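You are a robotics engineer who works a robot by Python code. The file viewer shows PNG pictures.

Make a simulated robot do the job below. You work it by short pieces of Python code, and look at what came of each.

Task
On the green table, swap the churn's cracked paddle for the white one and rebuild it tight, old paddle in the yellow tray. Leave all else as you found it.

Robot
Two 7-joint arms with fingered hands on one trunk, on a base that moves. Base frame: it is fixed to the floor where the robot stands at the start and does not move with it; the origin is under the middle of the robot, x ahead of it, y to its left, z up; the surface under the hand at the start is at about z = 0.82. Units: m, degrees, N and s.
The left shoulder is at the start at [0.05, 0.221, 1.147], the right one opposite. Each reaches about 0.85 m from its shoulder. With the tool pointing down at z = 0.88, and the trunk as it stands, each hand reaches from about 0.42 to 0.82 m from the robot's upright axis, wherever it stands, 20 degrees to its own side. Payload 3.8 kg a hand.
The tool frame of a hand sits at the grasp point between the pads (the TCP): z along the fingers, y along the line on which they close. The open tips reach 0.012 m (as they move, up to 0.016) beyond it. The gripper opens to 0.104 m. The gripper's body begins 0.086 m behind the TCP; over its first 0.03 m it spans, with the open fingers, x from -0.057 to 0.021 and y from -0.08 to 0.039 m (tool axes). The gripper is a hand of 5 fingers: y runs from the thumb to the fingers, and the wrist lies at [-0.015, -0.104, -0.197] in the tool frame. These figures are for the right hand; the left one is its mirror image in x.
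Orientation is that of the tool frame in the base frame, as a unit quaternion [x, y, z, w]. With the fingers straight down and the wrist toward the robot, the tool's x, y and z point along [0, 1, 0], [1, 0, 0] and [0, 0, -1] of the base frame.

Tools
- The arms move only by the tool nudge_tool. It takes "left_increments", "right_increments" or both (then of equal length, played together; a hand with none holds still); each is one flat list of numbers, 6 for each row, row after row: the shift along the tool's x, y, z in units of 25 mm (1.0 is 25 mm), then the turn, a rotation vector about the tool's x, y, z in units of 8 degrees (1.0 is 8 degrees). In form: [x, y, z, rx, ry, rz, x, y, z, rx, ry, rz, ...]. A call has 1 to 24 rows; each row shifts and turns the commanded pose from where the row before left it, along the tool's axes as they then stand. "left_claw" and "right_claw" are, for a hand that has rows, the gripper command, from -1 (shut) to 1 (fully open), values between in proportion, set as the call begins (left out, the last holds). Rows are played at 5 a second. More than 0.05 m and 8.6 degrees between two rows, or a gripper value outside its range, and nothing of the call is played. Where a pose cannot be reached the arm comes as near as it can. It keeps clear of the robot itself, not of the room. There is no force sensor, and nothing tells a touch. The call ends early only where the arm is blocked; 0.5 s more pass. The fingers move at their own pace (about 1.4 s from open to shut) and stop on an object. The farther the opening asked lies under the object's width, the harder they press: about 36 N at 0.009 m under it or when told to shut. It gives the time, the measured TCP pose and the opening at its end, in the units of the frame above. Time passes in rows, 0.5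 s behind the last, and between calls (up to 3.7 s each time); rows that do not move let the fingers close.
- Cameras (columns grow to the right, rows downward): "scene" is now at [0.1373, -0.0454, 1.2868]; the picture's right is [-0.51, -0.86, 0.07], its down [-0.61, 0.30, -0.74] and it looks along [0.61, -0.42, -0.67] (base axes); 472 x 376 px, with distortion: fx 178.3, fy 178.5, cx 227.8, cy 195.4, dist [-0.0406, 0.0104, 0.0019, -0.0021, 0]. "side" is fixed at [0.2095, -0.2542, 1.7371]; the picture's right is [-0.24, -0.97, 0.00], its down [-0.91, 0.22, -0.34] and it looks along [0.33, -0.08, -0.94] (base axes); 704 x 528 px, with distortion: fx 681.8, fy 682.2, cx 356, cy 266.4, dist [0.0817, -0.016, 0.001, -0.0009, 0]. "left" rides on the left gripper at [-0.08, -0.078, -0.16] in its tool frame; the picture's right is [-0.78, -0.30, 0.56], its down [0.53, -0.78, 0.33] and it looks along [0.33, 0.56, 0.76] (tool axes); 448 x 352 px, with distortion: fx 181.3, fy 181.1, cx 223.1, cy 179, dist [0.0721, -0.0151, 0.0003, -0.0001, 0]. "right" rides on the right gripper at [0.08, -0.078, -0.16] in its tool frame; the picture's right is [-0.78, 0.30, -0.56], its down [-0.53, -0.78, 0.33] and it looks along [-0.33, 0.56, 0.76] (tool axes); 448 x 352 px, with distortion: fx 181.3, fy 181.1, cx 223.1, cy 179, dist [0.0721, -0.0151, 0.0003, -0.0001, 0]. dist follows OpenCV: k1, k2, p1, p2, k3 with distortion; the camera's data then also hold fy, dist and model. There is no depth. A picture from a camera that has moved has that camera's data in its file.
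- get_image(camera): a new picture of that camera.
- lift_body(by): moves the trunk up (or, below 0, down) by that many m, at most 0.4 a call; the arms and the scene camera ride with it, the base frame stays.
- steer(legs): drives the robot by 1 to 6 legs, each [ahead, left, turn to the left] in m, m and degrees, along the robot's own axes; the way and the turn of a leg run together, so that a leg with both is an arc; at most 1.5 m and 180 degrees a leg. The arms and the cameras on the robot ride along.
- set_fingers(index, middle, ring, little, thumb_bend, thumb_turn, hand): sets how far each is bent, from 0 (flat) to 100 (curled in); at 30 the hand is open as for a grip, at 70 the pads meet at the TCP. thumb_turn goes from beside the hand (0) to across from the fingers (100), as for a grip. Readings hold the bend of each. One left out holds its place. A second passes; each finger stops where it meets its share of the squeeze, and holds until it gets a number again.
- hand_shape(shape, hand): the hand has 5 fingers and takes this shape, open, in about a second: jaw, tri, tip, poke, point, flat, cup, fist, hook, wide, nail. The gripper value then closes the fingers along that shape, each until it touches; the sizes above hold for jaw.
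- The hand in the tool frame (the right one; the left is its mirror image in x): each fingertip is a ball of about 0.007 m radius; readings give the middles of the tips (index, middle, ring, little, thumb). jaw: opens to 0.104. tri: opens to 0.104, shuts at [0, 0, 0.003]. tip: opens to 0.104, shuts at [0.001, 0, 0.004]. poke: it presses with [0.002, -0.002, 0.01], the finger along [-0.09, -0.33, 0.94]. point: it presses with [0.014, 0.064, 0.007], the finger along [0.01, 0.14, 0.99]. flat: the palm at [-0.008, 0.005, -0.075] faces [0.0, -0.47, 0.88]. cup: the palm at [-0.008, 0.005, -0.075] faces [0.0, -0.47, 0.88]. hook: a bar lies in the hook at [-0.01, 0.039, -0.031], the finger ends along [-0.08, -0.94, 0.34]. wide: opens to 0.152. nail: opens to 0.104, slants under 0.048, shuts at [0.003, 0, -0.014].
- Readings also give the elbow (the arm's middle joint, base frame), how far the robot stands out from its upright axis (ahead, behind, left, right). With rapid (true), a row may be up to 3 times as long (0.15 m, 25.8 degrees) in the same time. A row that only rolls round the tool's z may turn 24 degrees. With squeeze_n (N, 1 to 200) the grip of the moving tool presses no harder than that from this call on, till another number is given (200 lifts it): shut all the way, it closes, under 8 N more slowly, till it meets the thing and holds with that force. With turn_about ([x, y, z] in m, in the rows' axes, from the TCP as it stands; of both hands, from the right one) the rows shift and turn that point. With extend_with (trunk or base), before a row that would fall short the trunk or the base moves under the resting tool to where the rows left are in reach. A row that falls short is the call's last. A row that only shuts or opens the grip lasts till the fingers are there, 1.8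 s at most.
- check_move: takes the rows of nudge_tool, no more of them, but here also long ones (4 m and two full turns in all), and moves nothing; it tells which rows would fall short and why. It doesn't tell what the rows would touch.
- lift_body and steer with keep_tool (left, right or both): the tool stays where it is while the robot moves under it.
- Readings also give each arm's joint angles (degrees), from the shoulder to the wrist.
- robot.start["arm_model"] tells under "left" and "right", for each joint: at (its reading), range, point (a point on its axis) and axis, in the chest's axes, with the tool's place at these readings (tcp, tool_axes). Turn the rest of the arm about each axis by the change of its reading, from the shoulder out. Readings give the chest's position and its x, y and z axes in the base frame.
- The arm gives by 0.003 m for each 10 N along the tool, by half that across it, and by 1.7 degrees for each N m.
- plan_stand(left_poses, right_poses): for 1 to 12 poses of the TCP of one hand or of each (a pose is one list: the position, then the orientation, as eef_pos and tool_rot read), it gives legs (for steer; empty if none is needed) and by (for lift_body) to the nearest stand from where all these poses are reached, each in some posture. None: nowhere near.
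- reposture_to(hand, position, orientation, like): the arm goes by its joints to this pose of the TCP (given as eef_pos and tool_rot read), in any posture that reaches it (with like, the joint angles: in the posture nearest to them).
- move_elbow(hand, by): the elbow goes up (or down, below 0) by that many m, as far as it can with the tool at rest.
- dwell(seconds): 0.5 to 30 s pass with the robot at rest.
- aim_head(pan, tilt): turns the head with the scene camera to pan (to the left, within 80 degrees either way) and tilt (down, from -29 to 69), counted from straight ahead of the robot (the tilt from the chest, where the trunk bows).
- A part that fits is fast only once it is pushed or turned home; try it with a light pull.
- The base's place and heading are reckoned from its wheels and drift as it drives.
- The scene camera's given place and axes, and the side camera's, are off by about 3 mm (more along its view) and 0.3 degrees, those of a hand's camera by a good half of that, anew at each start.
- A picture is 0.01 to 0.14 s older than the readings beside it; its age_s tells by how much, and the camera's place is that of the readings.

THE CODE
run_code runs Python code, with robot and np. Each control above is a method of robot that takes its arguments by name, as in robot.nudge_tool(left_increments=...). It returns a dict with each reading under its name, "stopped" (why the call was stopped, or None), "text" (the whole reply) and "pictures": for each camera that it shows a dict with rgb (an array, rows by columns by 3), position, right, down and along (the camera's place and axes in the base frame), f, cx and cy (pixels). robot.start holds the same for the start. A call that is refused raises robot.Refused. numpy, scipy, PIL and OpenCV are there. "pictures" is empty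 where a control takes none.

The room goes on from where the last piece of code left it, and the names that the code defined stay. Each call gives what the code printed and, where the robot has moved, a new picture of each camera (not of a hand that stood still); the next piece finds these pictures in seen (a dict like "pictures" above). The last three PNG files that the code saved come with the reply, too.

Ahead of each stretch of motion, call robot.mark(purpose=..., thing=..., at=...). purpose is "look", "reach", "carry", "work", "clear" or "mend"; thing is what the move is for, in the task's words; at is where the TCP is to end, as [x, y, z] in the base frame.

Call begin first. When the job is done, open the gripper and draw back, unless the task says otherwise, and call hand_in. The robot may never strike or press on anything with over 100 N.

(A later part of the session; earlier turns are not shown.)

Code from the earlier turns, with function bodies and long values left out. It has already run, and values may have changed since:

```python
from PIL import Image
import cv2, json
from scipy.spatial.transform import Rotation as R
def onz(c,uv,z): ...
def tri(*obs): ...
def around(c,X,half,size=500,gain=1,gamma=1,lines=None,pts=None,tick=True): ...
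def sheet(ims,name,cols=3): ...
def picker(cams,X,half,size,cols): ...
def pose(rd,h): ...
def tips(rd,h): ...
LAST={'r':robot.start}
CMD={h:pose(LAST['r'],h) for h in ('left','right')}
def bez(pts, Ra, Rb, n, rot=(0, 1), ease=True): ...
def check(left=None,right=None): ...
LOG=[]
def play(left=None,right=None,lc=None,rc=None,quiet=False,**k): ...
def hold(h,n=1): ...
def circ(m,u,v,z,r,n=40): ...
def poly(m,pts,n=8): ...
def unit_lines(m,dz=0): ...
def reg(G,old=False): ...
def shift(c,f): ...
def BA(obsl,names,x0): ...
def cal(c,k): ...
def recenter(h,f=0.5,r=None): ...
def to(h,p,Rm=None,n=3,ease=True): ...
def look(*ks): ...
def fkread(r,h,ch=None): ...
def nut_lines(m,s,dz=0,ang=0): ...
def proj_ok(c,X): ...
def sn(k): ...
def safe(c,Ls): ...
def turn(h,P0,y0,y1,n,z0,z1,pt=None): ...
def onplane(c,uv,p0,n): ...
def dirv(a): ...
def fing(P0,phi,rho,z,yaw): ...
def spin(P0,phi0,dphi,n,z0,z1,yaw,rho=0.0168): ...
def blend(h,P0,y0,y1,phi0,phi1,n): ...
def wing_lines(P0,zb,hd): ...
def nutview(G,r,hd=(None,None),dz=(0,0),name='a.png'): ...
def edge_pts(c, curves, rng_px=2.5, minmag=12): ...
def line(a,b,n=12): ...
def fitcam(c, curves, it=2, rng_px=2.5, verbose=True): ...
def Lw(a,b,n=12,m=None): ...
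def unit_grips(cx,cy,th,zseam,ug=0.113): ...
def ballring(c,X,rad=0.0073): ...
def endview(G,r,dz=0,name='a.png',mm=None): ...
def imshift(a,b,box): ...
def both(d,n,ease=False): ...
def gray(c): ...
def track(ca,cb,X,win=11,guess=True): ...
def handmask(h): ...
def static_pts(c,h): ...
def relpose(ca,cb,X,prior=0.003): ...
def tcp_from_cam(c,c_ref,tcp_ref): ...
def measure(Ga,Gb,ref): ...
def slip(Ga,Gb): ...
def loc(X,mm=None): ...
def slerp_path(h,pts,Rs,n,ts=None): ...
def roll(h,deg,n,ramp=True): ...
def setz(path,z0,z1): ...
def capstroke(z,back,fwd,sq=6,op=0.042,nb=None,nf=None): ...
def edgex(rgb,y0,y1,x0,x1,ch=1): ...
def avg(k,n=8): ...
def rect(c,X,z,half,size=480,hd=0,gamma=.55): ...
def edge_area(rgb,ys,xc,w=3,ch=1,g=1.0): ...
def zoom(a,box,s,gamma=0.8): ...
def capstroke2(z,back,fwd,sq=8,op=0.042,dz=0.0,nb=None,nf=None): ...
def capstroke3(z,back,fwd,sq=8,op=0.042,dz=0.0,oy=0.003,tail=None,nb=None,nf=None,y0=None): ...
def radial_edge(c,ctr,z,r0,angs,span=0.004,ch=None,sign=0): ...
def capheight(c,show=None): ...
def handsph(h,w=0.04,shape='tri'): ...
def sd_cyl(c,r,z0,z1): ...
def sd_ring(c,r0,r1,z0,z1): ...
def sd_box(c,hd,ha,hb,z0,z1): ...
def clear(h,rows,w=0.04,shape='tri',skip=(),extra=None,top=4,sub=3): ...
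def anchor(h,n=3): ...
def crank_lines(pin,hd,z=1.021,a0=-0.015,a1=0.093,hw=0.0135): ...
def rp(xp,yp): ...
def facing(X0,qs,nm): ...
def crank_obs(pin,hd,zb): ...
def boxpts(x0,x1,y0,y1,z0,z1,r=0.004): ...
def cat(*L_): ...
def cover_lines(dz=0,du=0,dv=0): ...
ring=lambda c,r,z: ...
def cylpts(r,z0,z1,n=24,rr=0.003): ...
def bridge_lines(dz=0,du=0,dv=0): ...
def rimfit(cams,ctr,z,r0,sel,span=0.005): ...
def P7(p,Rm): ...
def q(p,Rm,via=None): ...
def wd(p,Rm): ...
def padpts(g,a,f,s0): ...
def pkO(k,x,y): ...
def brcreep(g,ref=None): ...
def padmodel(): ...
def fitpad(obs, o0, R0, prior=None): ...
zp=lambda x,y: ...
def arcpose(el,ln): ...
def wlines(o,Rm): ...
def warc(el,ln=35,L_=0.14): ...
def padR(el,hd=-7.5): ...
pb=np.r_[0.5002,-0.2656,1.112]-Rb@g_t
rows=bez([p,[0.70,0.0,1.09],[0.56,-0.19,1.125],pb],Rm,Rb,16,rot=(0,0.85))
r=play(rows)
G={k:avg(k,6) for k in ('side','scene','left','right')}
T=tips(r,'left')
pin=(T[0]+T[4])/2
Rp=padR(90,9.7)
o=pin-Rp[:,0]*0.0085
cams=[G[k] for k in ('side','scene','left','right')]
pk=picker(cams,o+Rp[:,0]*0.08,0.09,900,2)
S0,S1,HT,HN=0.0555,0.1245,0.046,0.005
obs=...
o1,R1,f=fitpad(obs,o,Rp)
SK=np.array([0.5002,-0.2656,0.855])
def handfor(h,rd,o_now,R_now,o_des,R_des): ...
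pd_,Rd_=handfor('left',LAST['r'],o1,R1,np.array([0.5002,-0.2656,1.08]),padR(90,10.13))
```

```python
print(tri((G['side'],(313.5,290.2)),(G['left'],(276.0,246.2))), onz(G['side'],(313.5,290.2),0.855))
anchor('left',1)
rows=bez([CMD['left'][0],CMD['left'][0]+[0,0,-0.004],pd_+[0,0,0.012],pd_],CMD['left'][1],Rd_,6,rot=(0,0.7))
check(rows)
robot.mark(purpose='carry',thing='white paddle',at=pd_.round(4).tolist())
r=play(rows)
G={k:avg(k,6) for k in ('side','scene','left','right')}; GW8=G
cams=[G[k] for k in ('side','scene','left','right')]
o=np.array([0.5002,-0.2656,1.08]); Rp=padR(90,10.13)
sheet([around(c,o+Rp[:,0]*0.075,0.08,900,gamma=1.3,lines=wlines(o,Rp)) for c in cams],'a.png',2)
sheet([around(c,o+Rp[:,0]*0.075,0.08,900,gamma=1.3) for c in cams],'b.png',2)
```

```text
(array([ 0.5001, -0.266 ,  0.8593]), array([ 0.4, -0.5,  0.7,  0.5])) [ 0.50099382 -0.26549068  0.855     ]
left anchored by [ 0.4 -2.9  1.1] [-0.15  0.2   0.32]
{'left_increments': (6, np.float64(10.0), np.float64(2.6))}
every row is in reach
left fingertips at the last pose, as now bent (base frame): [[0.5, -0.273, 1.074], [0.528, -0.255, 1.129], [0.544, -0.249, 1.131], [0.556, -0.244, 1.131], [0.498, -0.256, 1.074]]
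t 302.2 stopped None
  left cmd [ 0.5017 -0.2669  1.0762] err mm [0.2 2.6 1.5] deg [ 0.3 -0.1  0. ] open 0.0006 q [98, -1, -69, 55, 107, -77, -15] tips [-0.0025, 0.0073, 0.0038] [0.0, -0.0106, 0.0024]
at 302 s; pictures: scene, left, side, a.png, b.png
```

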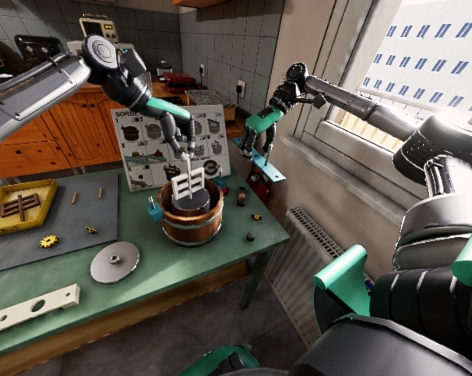

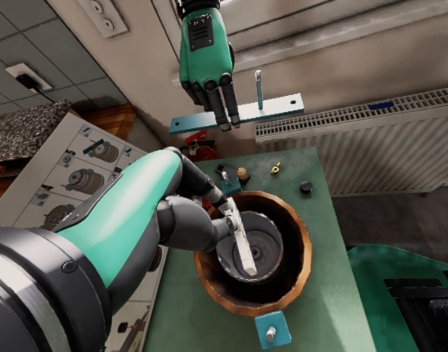

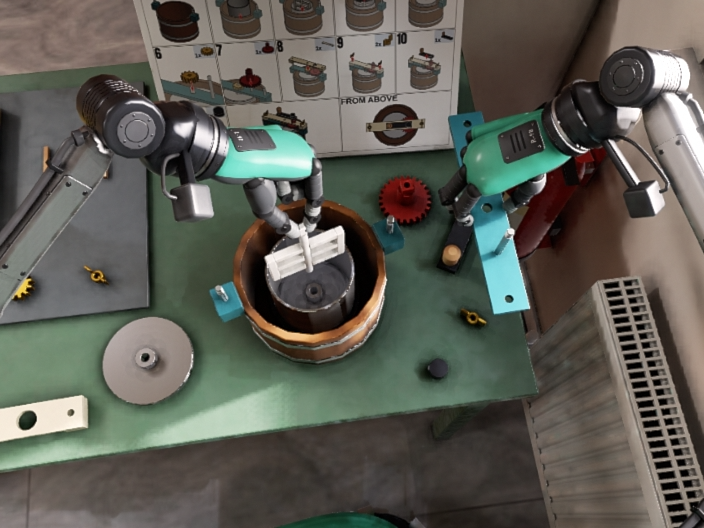

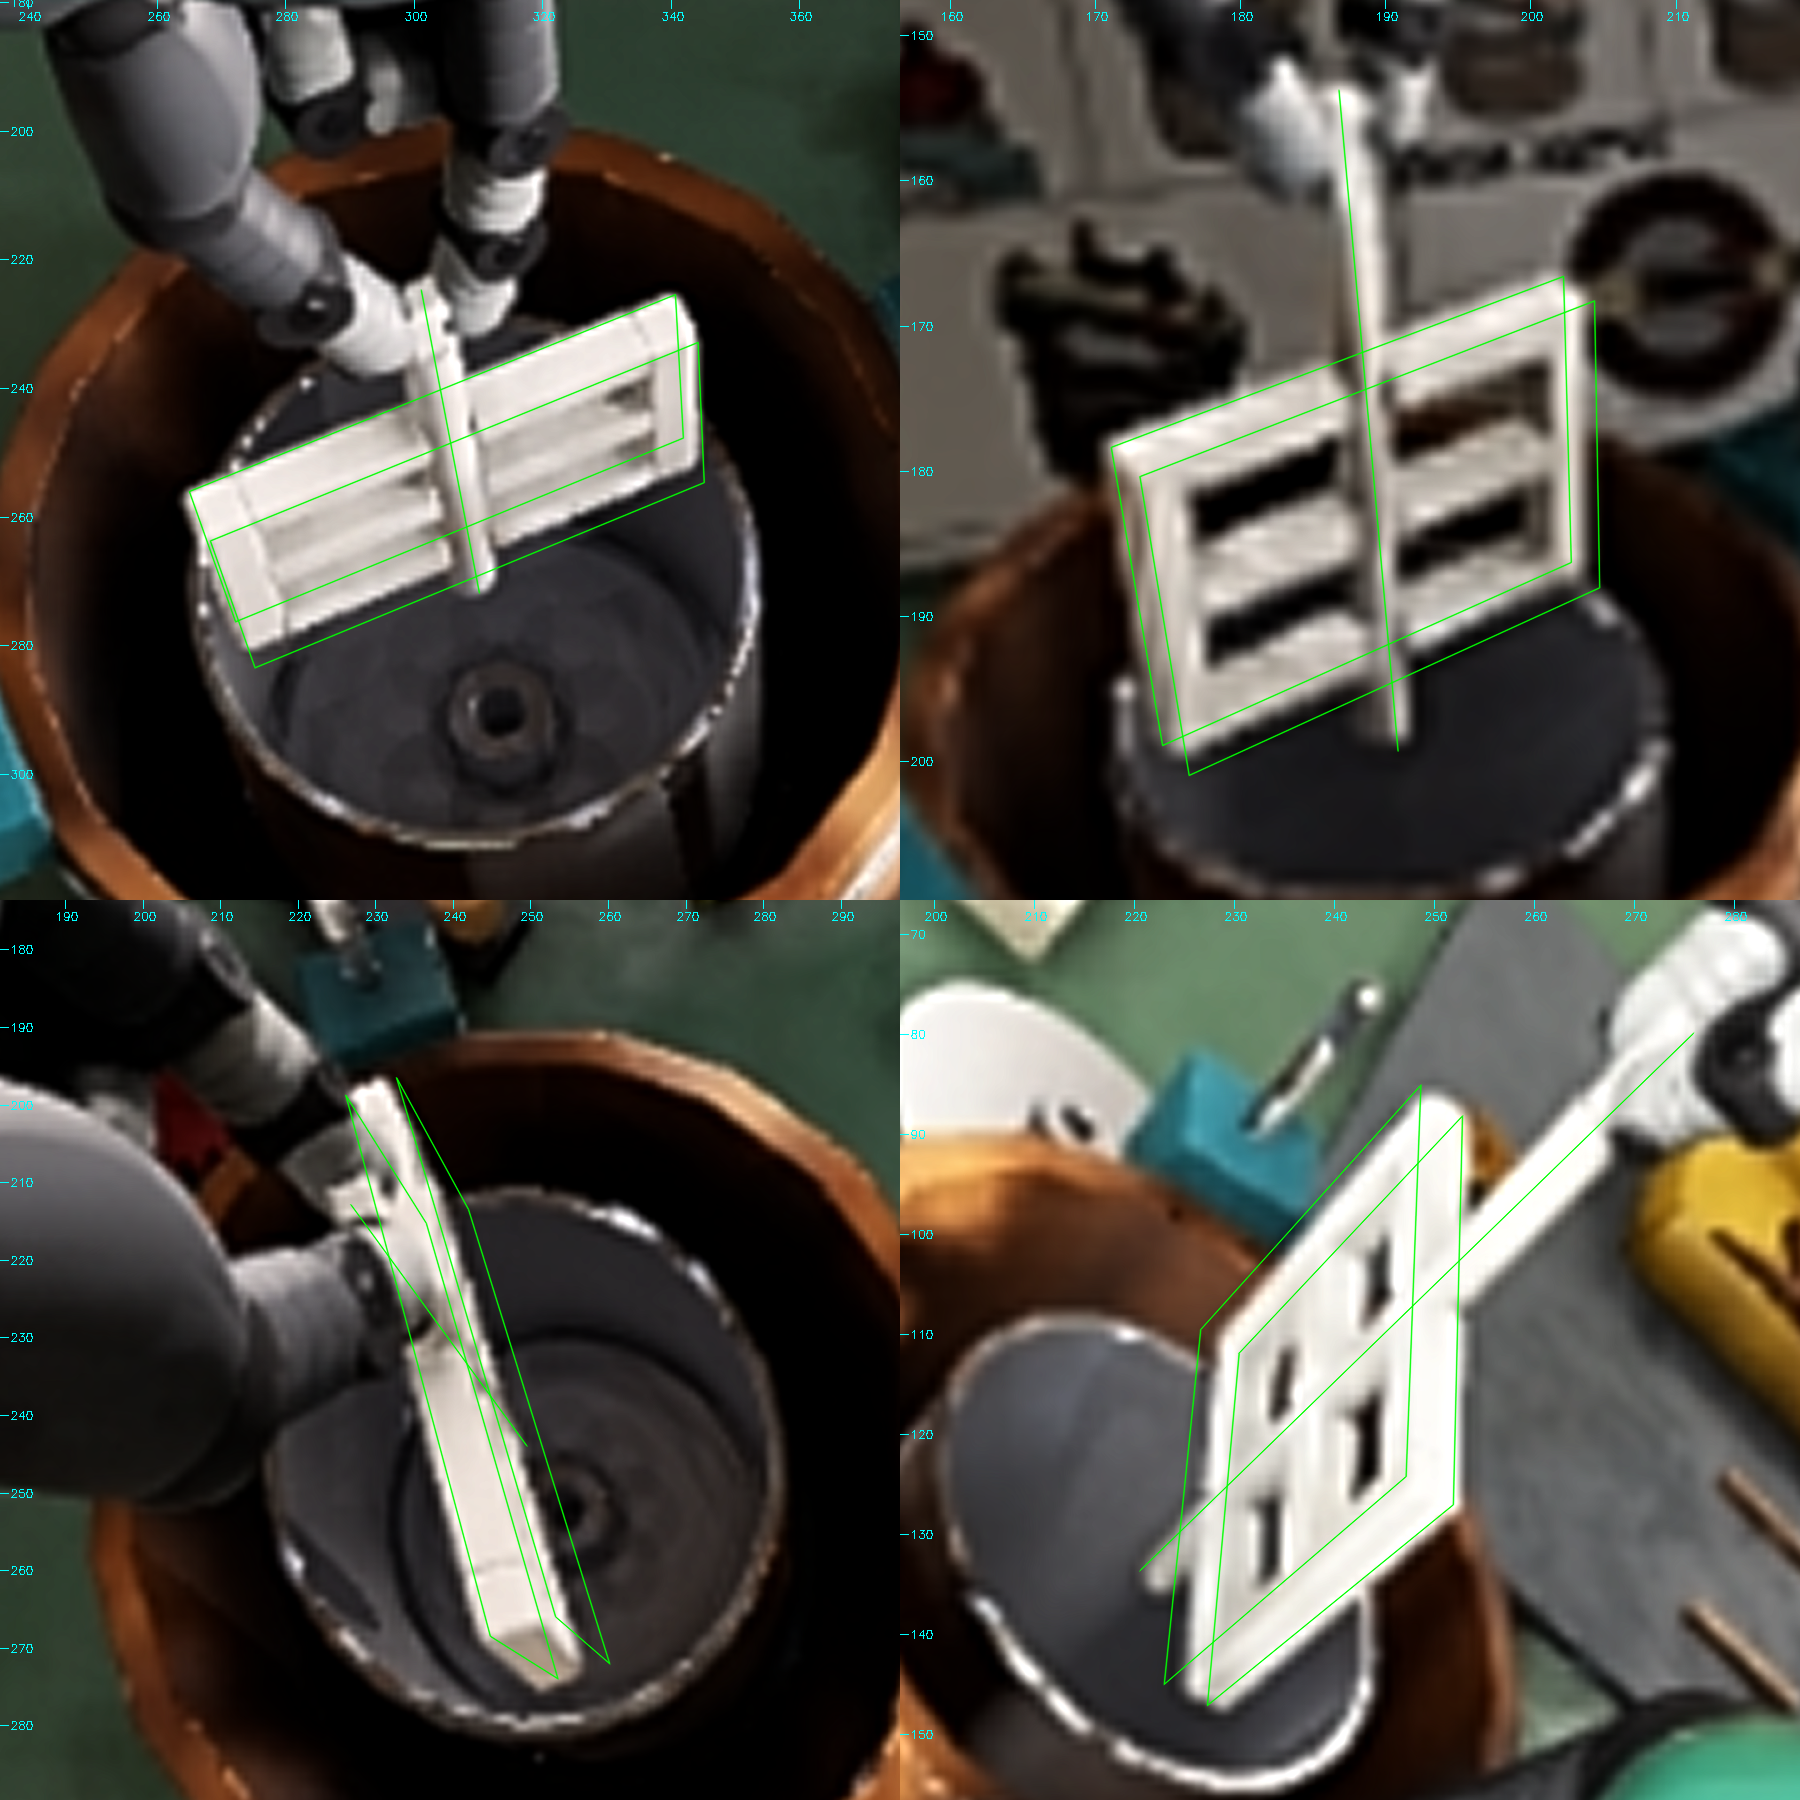

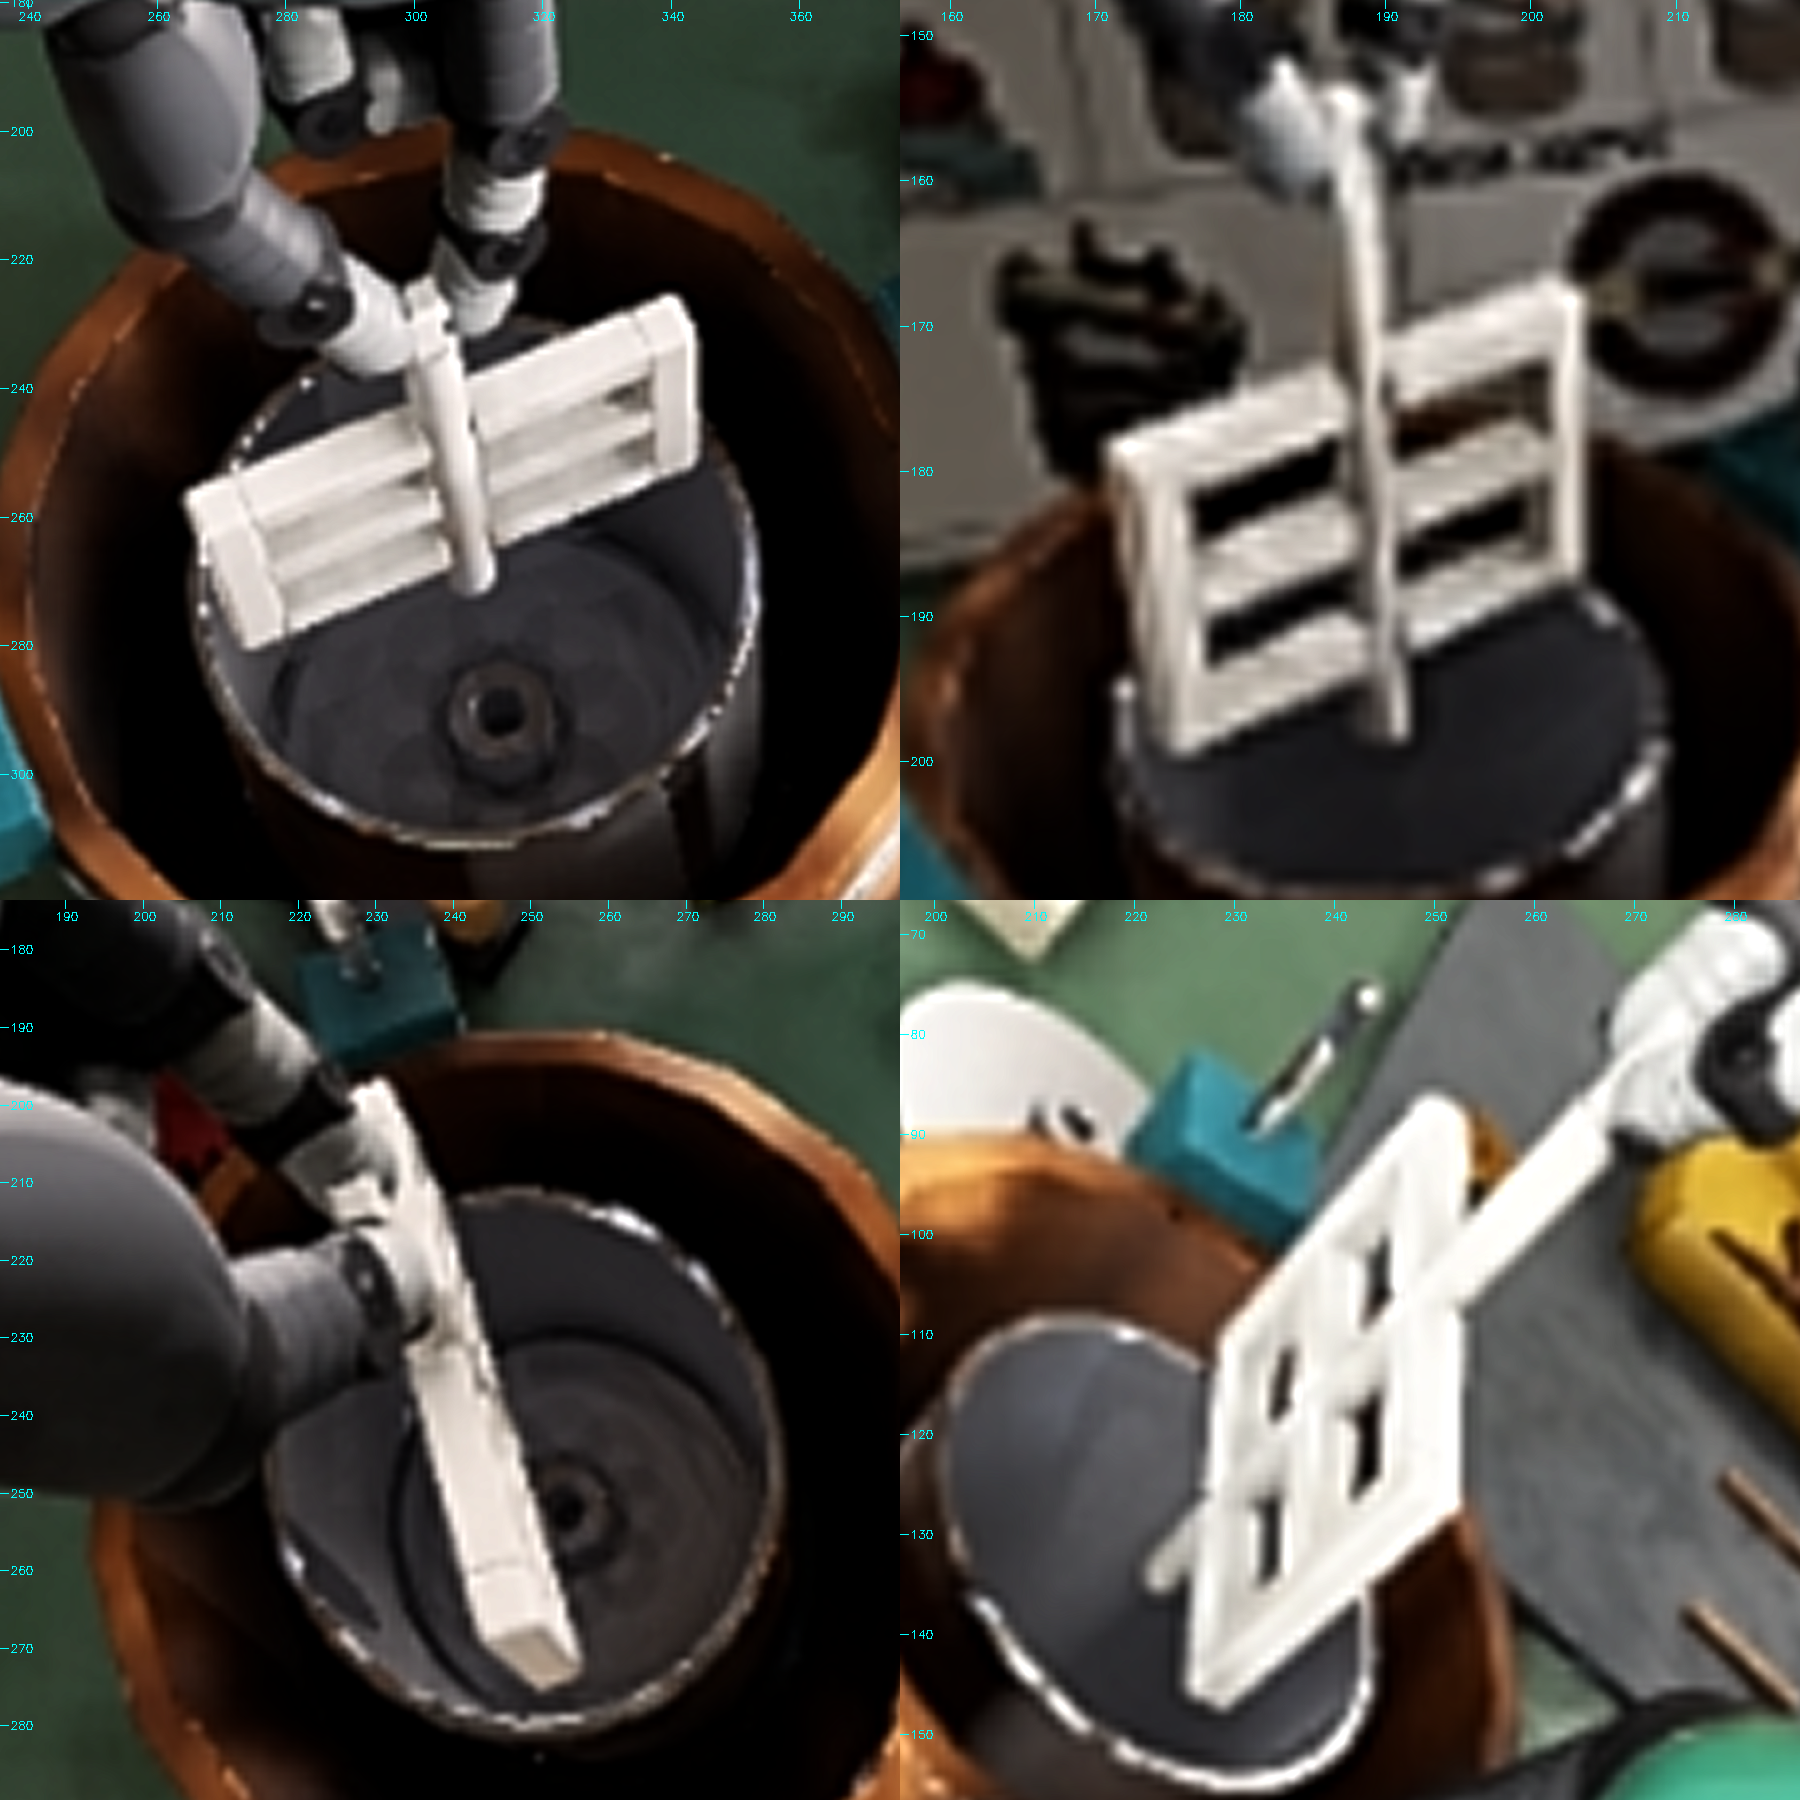

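```python
rr=robot.get_image(camera='left'); print([k for k in rr.keys()]); print(rr['text'][:600])
pk=picker(cams,o+Rp[:,0]*0.075,0.08,900,2)
obs=[(*pk(187,492),(S0,HT,HN)),(*pk(207,540),(S0,HT,-HN)),(*pk(676,294),(S0,-HT,HN)),(*pk(694,338),(S0,-HT,-HN)),(*pk(246,651),(S1,HT,-HN)),(*pk(698,463),(S1,-HT,-HN)),
 (*pk(421,293),(0,0,0)),(*pk(474,573),(0.148,0,0)),
 (*pk(1388,735),(0.148,0,0)),(*pk(1135,470),(S0,HT,-HN)),(*pk(1180,758),(S1,HT,-HN)),(*pk(1585,298),(S0,-HT,-HN)),(*pk(1588,570),(S1,-HT,-HN)),(*pk(1108,448),(S0,HT,HN)),
 (*pk(483,1641),(S0,HT,HN)),(*pk(531,1622),(S0,HT,-HN)),(*pk(540,1690),(S1,HT,HN)),(*pk(582,1670),(S1,HT,-HN)),
 (*pk(1187,1690),(S1,-HT,-HN)),(*pk(1225,1708),(S1,-HT,HN)),(*pk(1425,1093),(S0,HT,-HN)),(*pk(1465,1112),(S0,HT,HN)),(*pk(1160,1578),(0.148,0,0))]
o2,R2,f=fitpad(obs,o,Rp); print(o2,R2[:,0],R2[:,1],'tip',o2+R2[:,0]*0.148); print(f.reshape(-1,2).round(1).tolist())
print('tilt',np.degrees(np.arcsin(R2[:,0]@dirv(9.7))),np.degrees(np.arcsin(R2[:,0]@dirv(99.7))))
sheet([around(c,o2+R2[:,0]*0.075,0.08,900,gamma=1.3,lines=wlines(o2,R2)) for c in cams],'a.png',2)
```

```text
['stopped', 'text', 'taken', 'pictures']
taken
[ 0.499011   -0.26529207  1.08010321] [ 0.03986488  0.00214559 -0.99920278] [-0.17089628  0.9852778  -0.00470251] tip [ 0.504911   -0.26497452  0.9322212 ]
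[[-0.3, -1.1], [-0.2, -0.8], [-0.6, -0.7], [0.0, 0.0], [0.2, -0.3], [-0.2, 0.4], [-0.1, 0.5], [-0.5, -0.3], [-0.2, 0.1], [-0.0, 0.3], [-0.1, 0.4], [0.4, 0.0], [0.1, 0.5], [-0.1, -0.3], [-0.2, -0.1], [2.1, -0.1], [-0.5, -0.8], [0.8, -0.1], [-0.7, 0.1], [-0.1, 0.3], [0.0, -0.4], [0.3, 0.6], [-0.1, 0.2]]
tilt 2.272743468572383 -0.2636701801813948
at 302 s; pictures: a.png
```

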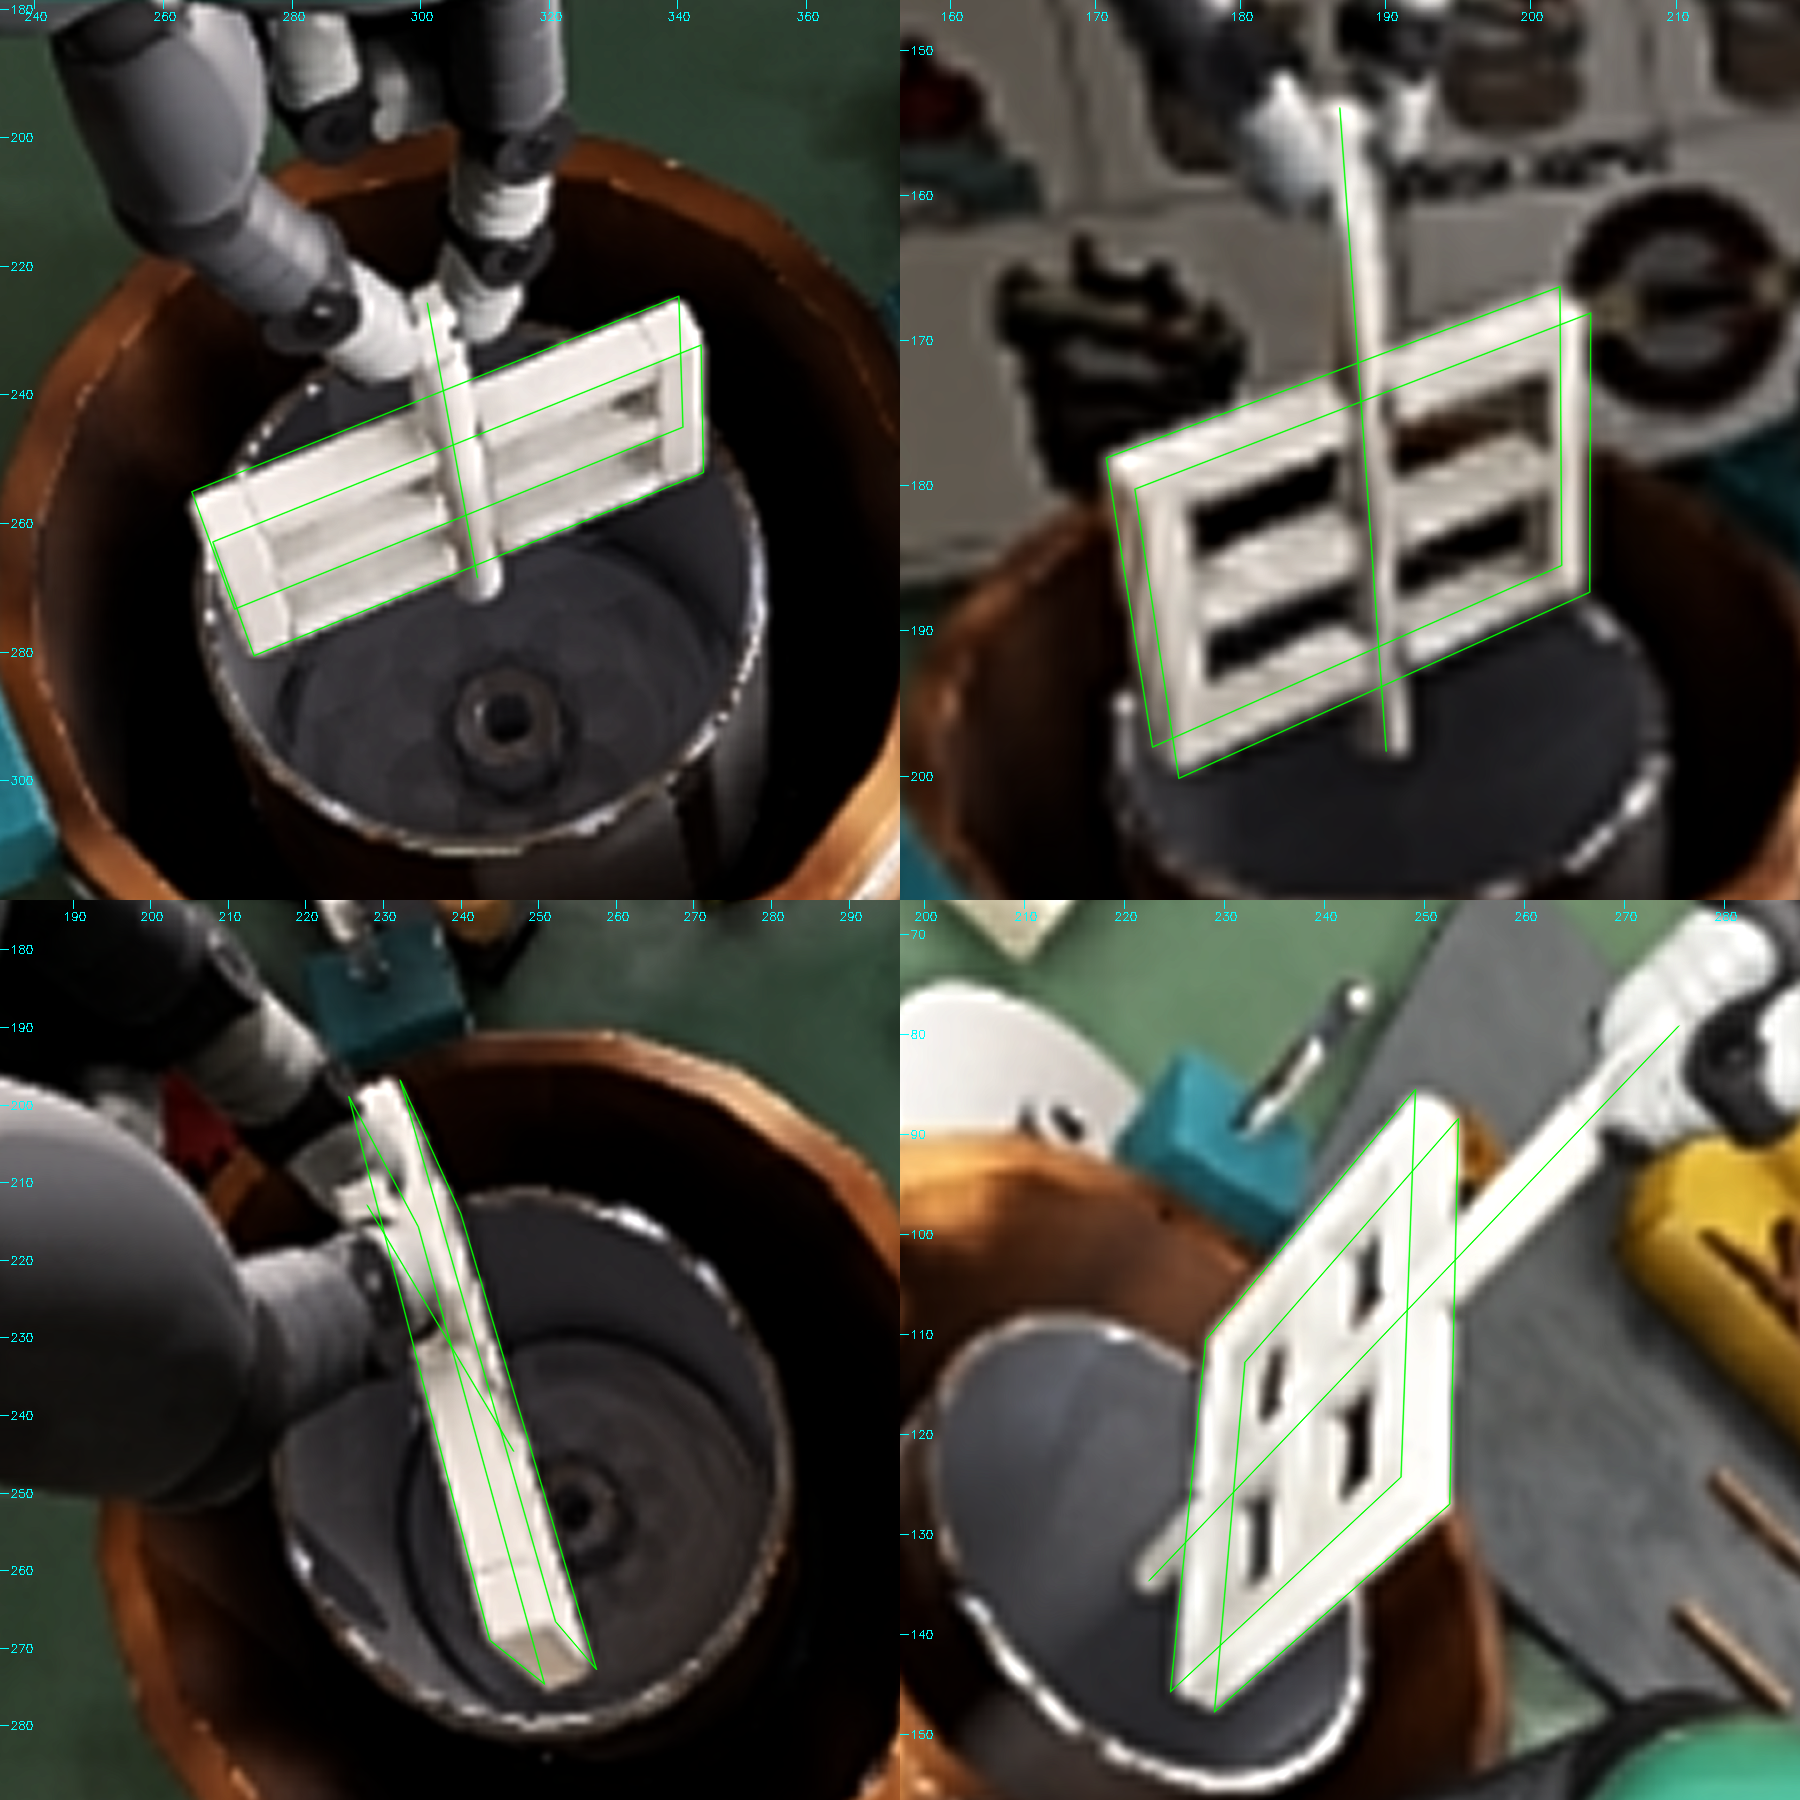

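```python
def moveobj(h,o_now,o_des,D):
    p,Rm=CMD[h]; return (o_des+D@(p-o_now),D@Rm)
ax=np.cross(R2[:,0],[0,0,-1.0]); D=R.from_rotvec(ax*1.27).as_matrix()
pe,Re=moveobj('left',o2,np.array([0.5004,-0.2657,0.865+0.148]),D)
p0=CMD['left'][0]
rows=bez([p0,np.r_[pe[:2],p0[2]-0.01],pe+[0,0,0.02],pe],CMD['left'][1],Re,7,rot=(0,0.35))
check(rows); clear('left',[CMD['left']]+rows+[(pe-[0,0,0.028],Re)],0.01,'tip')
robot.mark(purpose='carry',thing='white paddle',at=pe.round(4).tolist())
r=play(rows)
G={k:avg(k,6) for k in ('side','scene','left','right')}; GW9=G
cams=[G[k] for k in ('side','scene','left','right')]
o=np.array([0.5004,-0.2657,1.013]); Rp=padR(90,10.13)
sheet([around(c,o+Rp[:,0]*0.075,0.08,900,gamma=1.1,lines=wlines(o,Rp)) for c in cams],'a.png',2)
sheet([around(G[k],SK,0.025,800,gamma=.7) for k in ('side','left')],'b.png',2)
```

```text
{'left_increments': (7, np.float64(13.9), np.float64(1.2))}
every row is in reach
left fingertips at the last pose, as now bent (base frame): [[0.502, -0.273, 1.007], [0.532, -0.255, 1.061], [0.548, -0.25, 1.061], [0.56, -0.244, 1.061], [0.5, -0.256, 1.007]]
left clear: [('can', 43, 'finger', 8.0), ('tub', 45, 'curled', 8.0), ('studL', 54, 'thumb', 8.0), ('studR', 64, 'finger', 8.0)]
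t 304.7 stopped None
  left cmd [ 0.5029 -0.2674  1.009 ] err mm [-0.1  1.4  1.7] deg [ 0.3 -0.2 -0.1] open 0.0016 q [92, 0, -72, 55, 107, -73, -18] tips [-0.0016, 0.0045, 0.0033] [-0.0028, -0.0055, 0.0008]
at 305 s; pictures: scene, left, side, a.png, b.png
```

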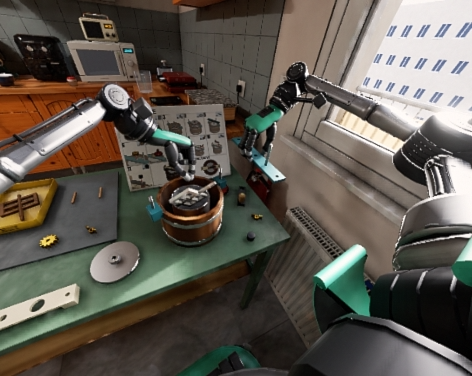

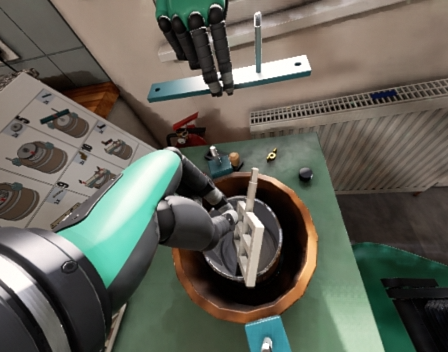

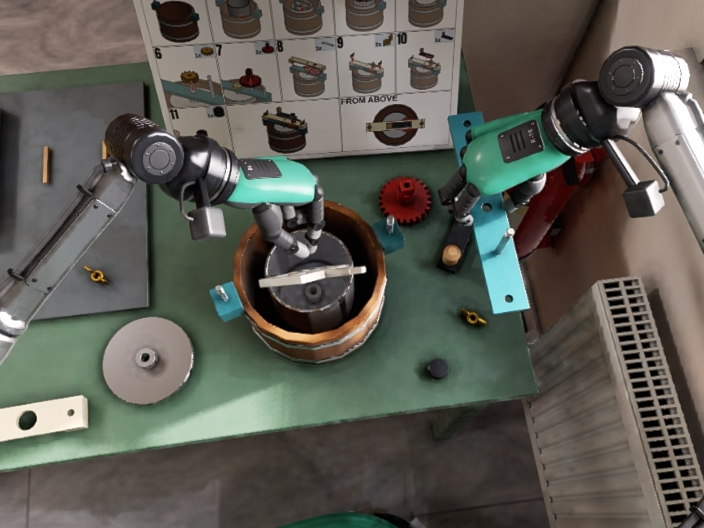

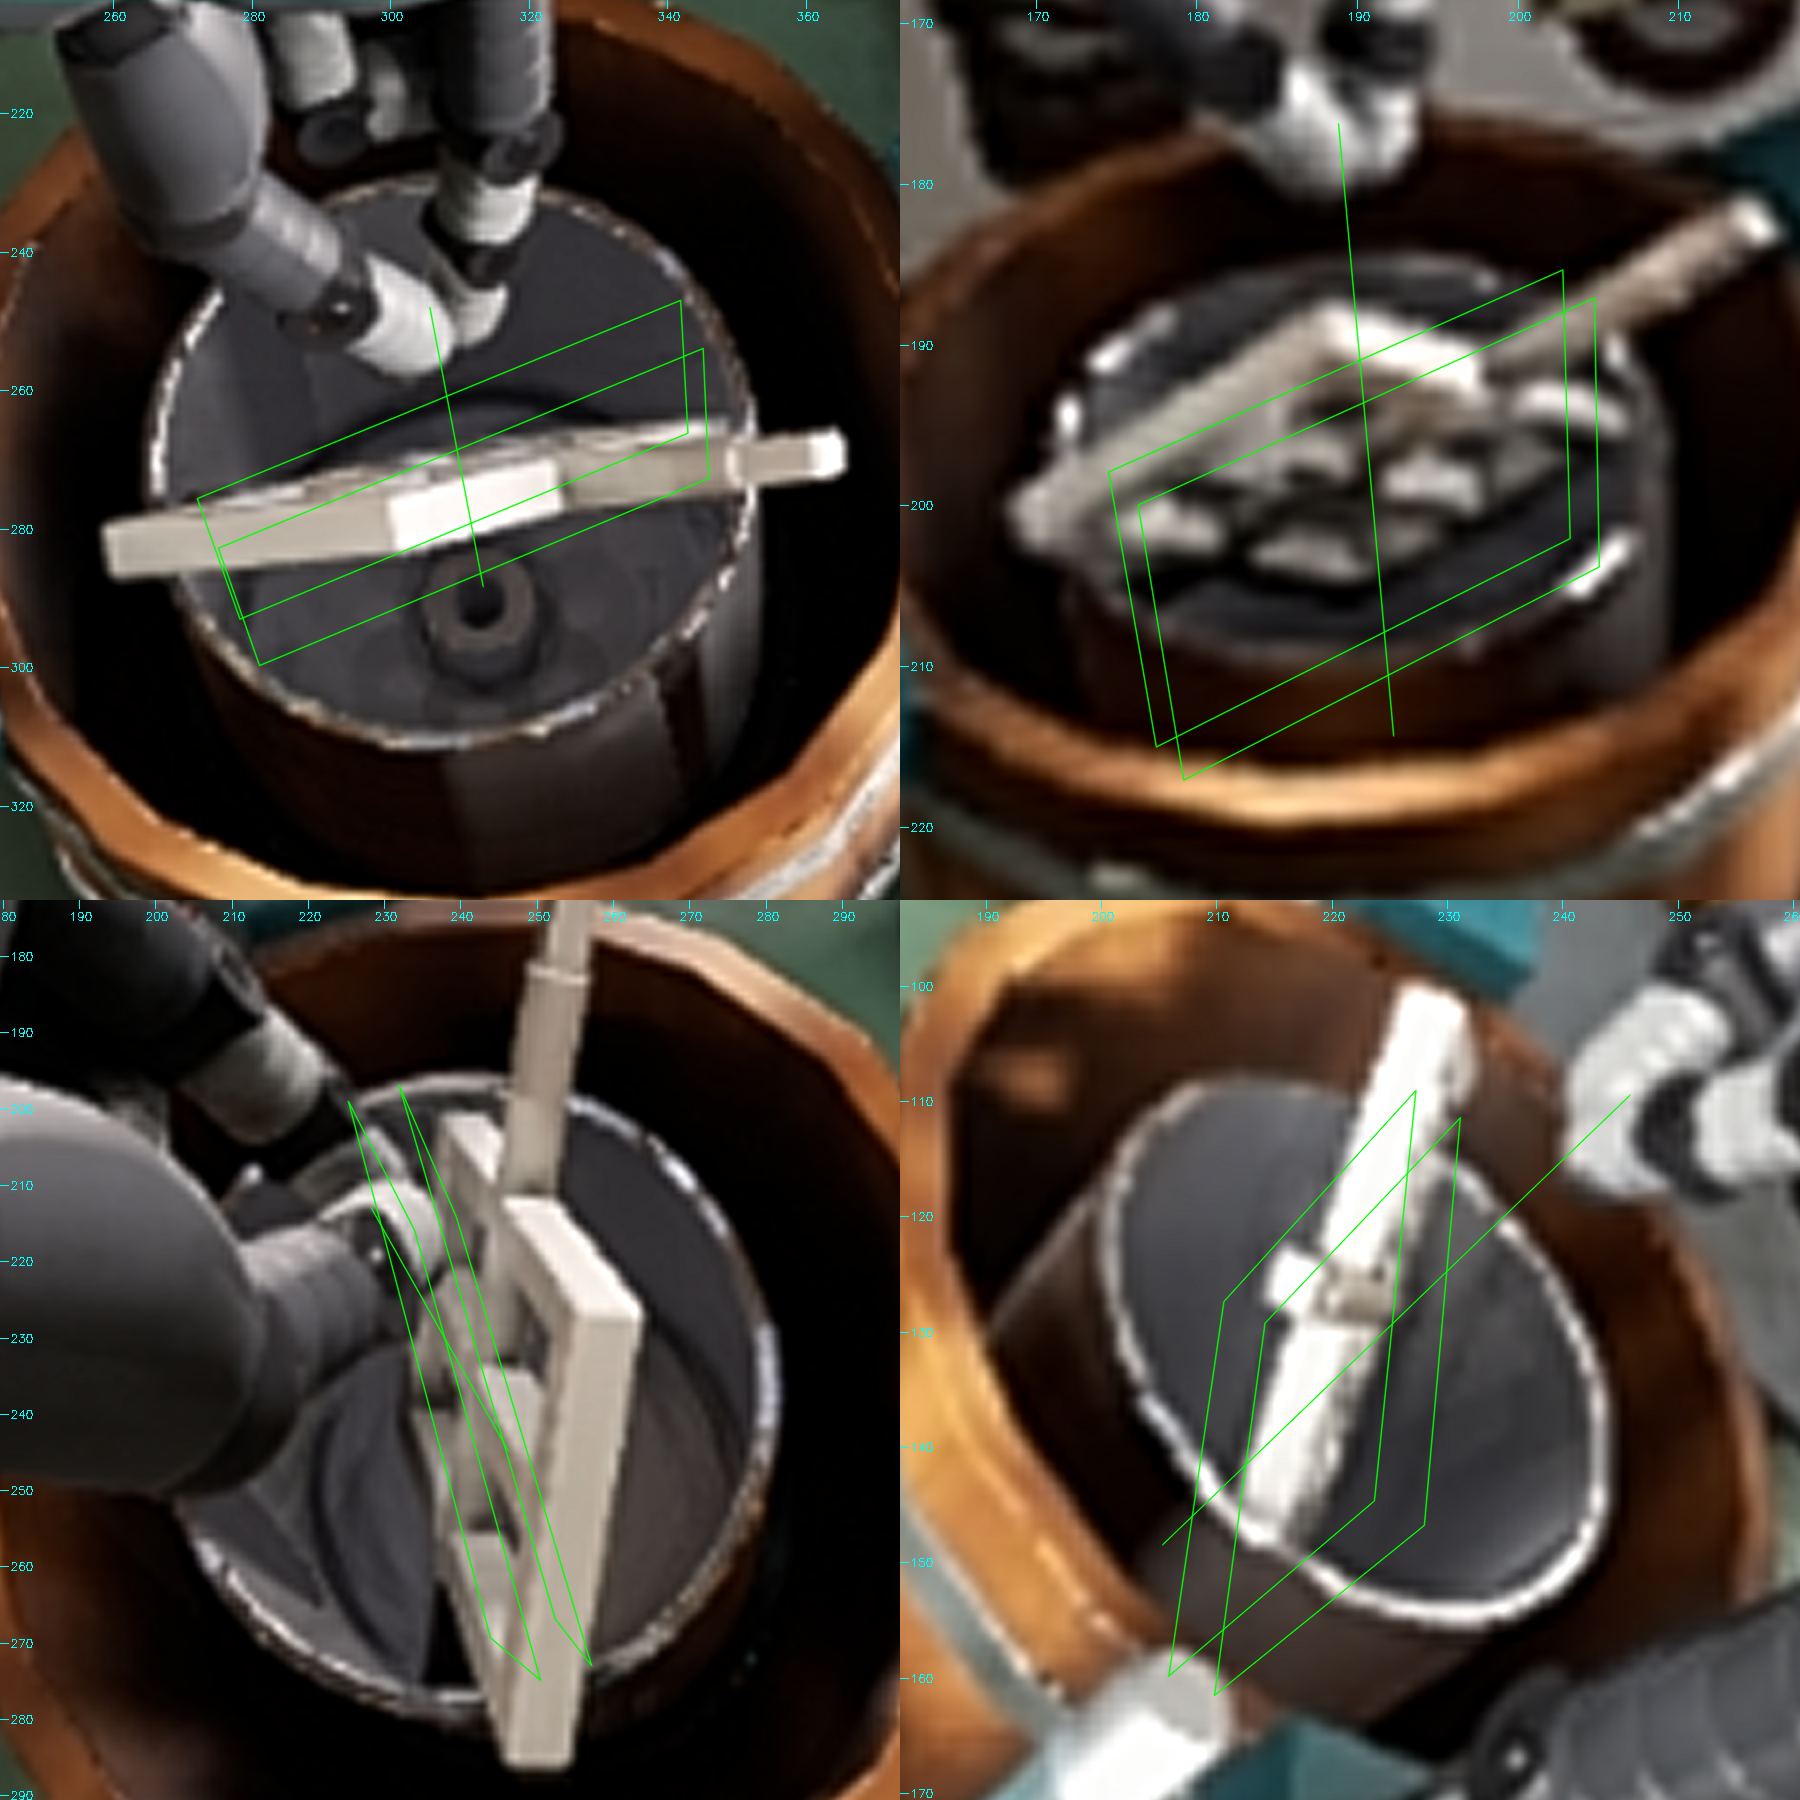

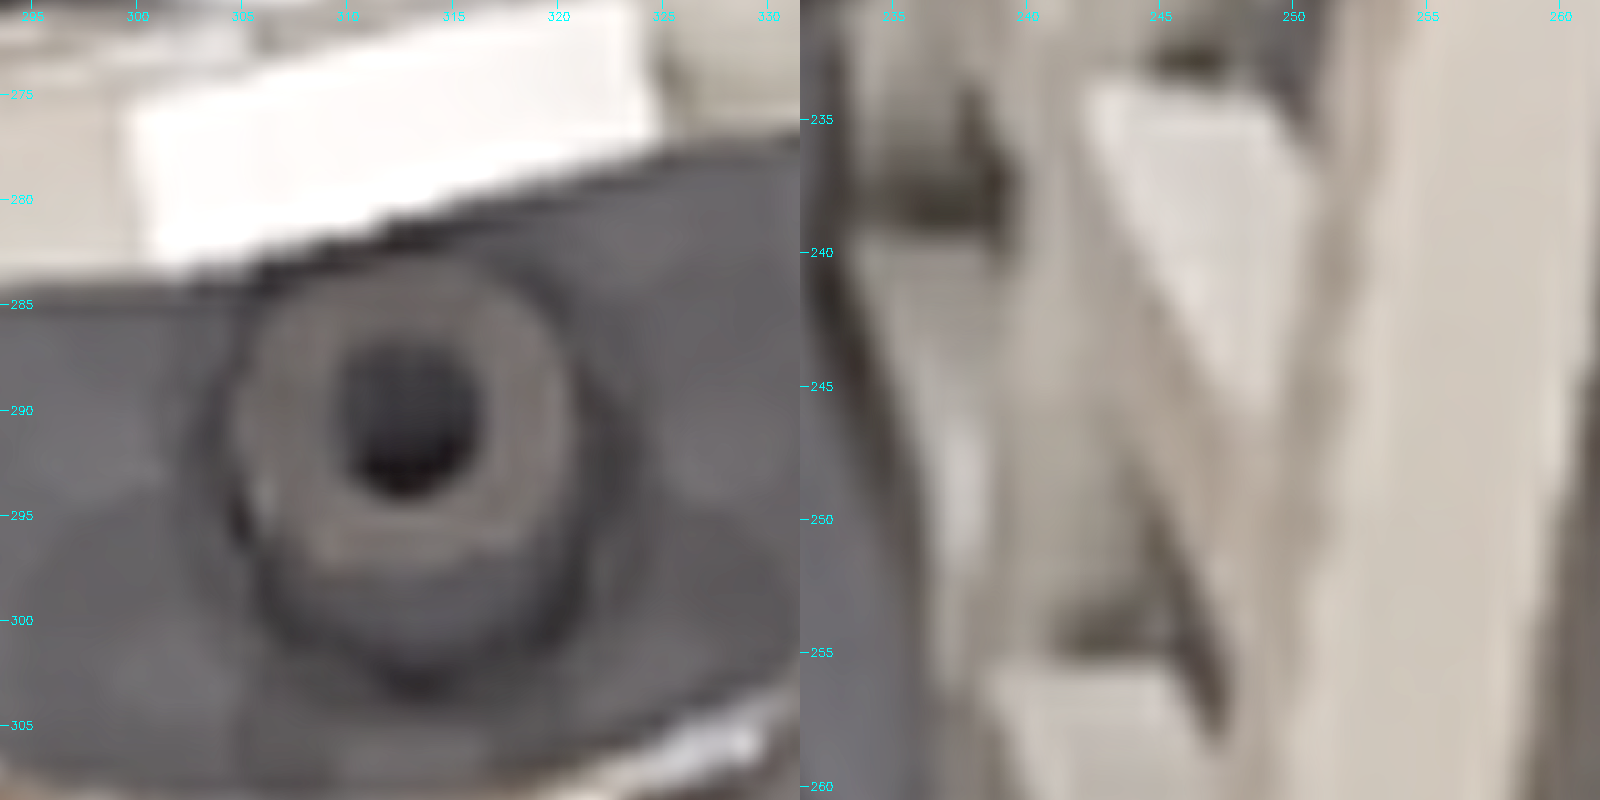

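```python
A_,B_=GW8['side']['rgb'],GW9['side']['rgb']
for nm,b in dict(board=(330,20,450,140),boardL=(150,0,260,70),mat=(60,240,160,320),lid=(100,315,200,410),gear=(375,170,435,230),lugL=(205,275,250,325),tubfront=(260,335,380,370),cap=(420,350,460,390),radiator=(600,280,670,380),canfront=(275,300,345,335)).items():
    try: print(nm,imshift(A_,B_,b))
    except Exception as e: print(nm,e)
d=np.abs(A_.astype(int)-B_.astype(int)).sum(2); 
Image.fromarray(cv2.resize(np.clip(d*3,0,255).astype(np.uint8),None,fx=2,fy=2)).save('a.png')
print(LAST['r']['text'])
```

```text
board (array([-0.01, -0.  ], dtype=float32), 1.0)
boardL (array([-0.01,  0.02], dtype=float32), 1.0)
mat (array([-0.04,  0.05], dtype=float32), 0.926)
lid (array([-0.01, -0.  ], dtype=float32), 1.0)
gear (array([-0.  ,  0.08], dtype=float32), 0.986)
lugL (array([-0.04, -0.07], dtype=float32), 0.995)
tubfront (array([-0.04,  0.01], dtype=float32), 0.999)
cap (array([ 0.11, -0.03], dtype=float32), 0.997)
radiator (array([0., 0.], dtype=float32), 0.999)
canfront (array([-0.45,  0.05], dtype=float32), 0.984)
time_s: 304.7
left_eef_pos: [0.5028, -0.266, 1.0107]
left_tool_rot: [0.974, 0.123, -0.188, 0.028]
left_opening: 0.0016
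left_shape: tip
left_bend: [70.0, 100.0, 100.0, 100.0, 68.0, 100.0]
left_fingertips: [[-0.0016, 0.0045, 0.0033], [0.0082, -0.0027, -0.0592], [0.025, -0.0046, -0.0661], [0.0368, -0.0058, -0.0701], [-0.0028, -0.0055, 0.0008]]
left_joint angles: [92.0, -0.1, -71.5, 54.6, 106.7, -73.4, -17.6]
left_elbow: [0.3409, 0.0961, 1.1315]
right_eef_pos: [0.4891, -0.4734, 1.036]
right_tool_rot: [0.043, 0.999, 0.001, 0.0]
right_opening: 0.0298
right_shape: tri
right_bend: [57.0, 57.0, 100.0, 100.0, 57.0, 100.0]
right_fingertips: [[0.0088, 0.0231, 0.0044], [-0.0082, 0.0235, 0.0038], [-0.0258, -0.0038, -0.0655], [-0.0368, -0.0064, -0.0709], [-0.0006, -0.0262, 0.0033]]
right_joint angles: [120.4, 70.5, -106.0, 77.0, 132.3, -88.9, -77.2]
right_elbow: [0.1691, -0.5825, 1.1891]
left joints allow a turn about the tool's z of: [20.0, -110.0]
trunk travel left (down, up): [-0.228, 0.228]
robot x, y, heading: [-0.0005, -0.0966, 0.1]
stands out: [0.618, 0.316, 0.331, 0.543]
chest position: [0.0108, -0.0964, 1.1564]
chest axes: [[0.9905, 0.0016, -0.1376], [-0.0015, 1.0, 0.0005], [0.1376, -0.0003, 0.9905]]
head pan, tilt: [-30.8, 35.3]
at 305 s; pictures: a.png
```

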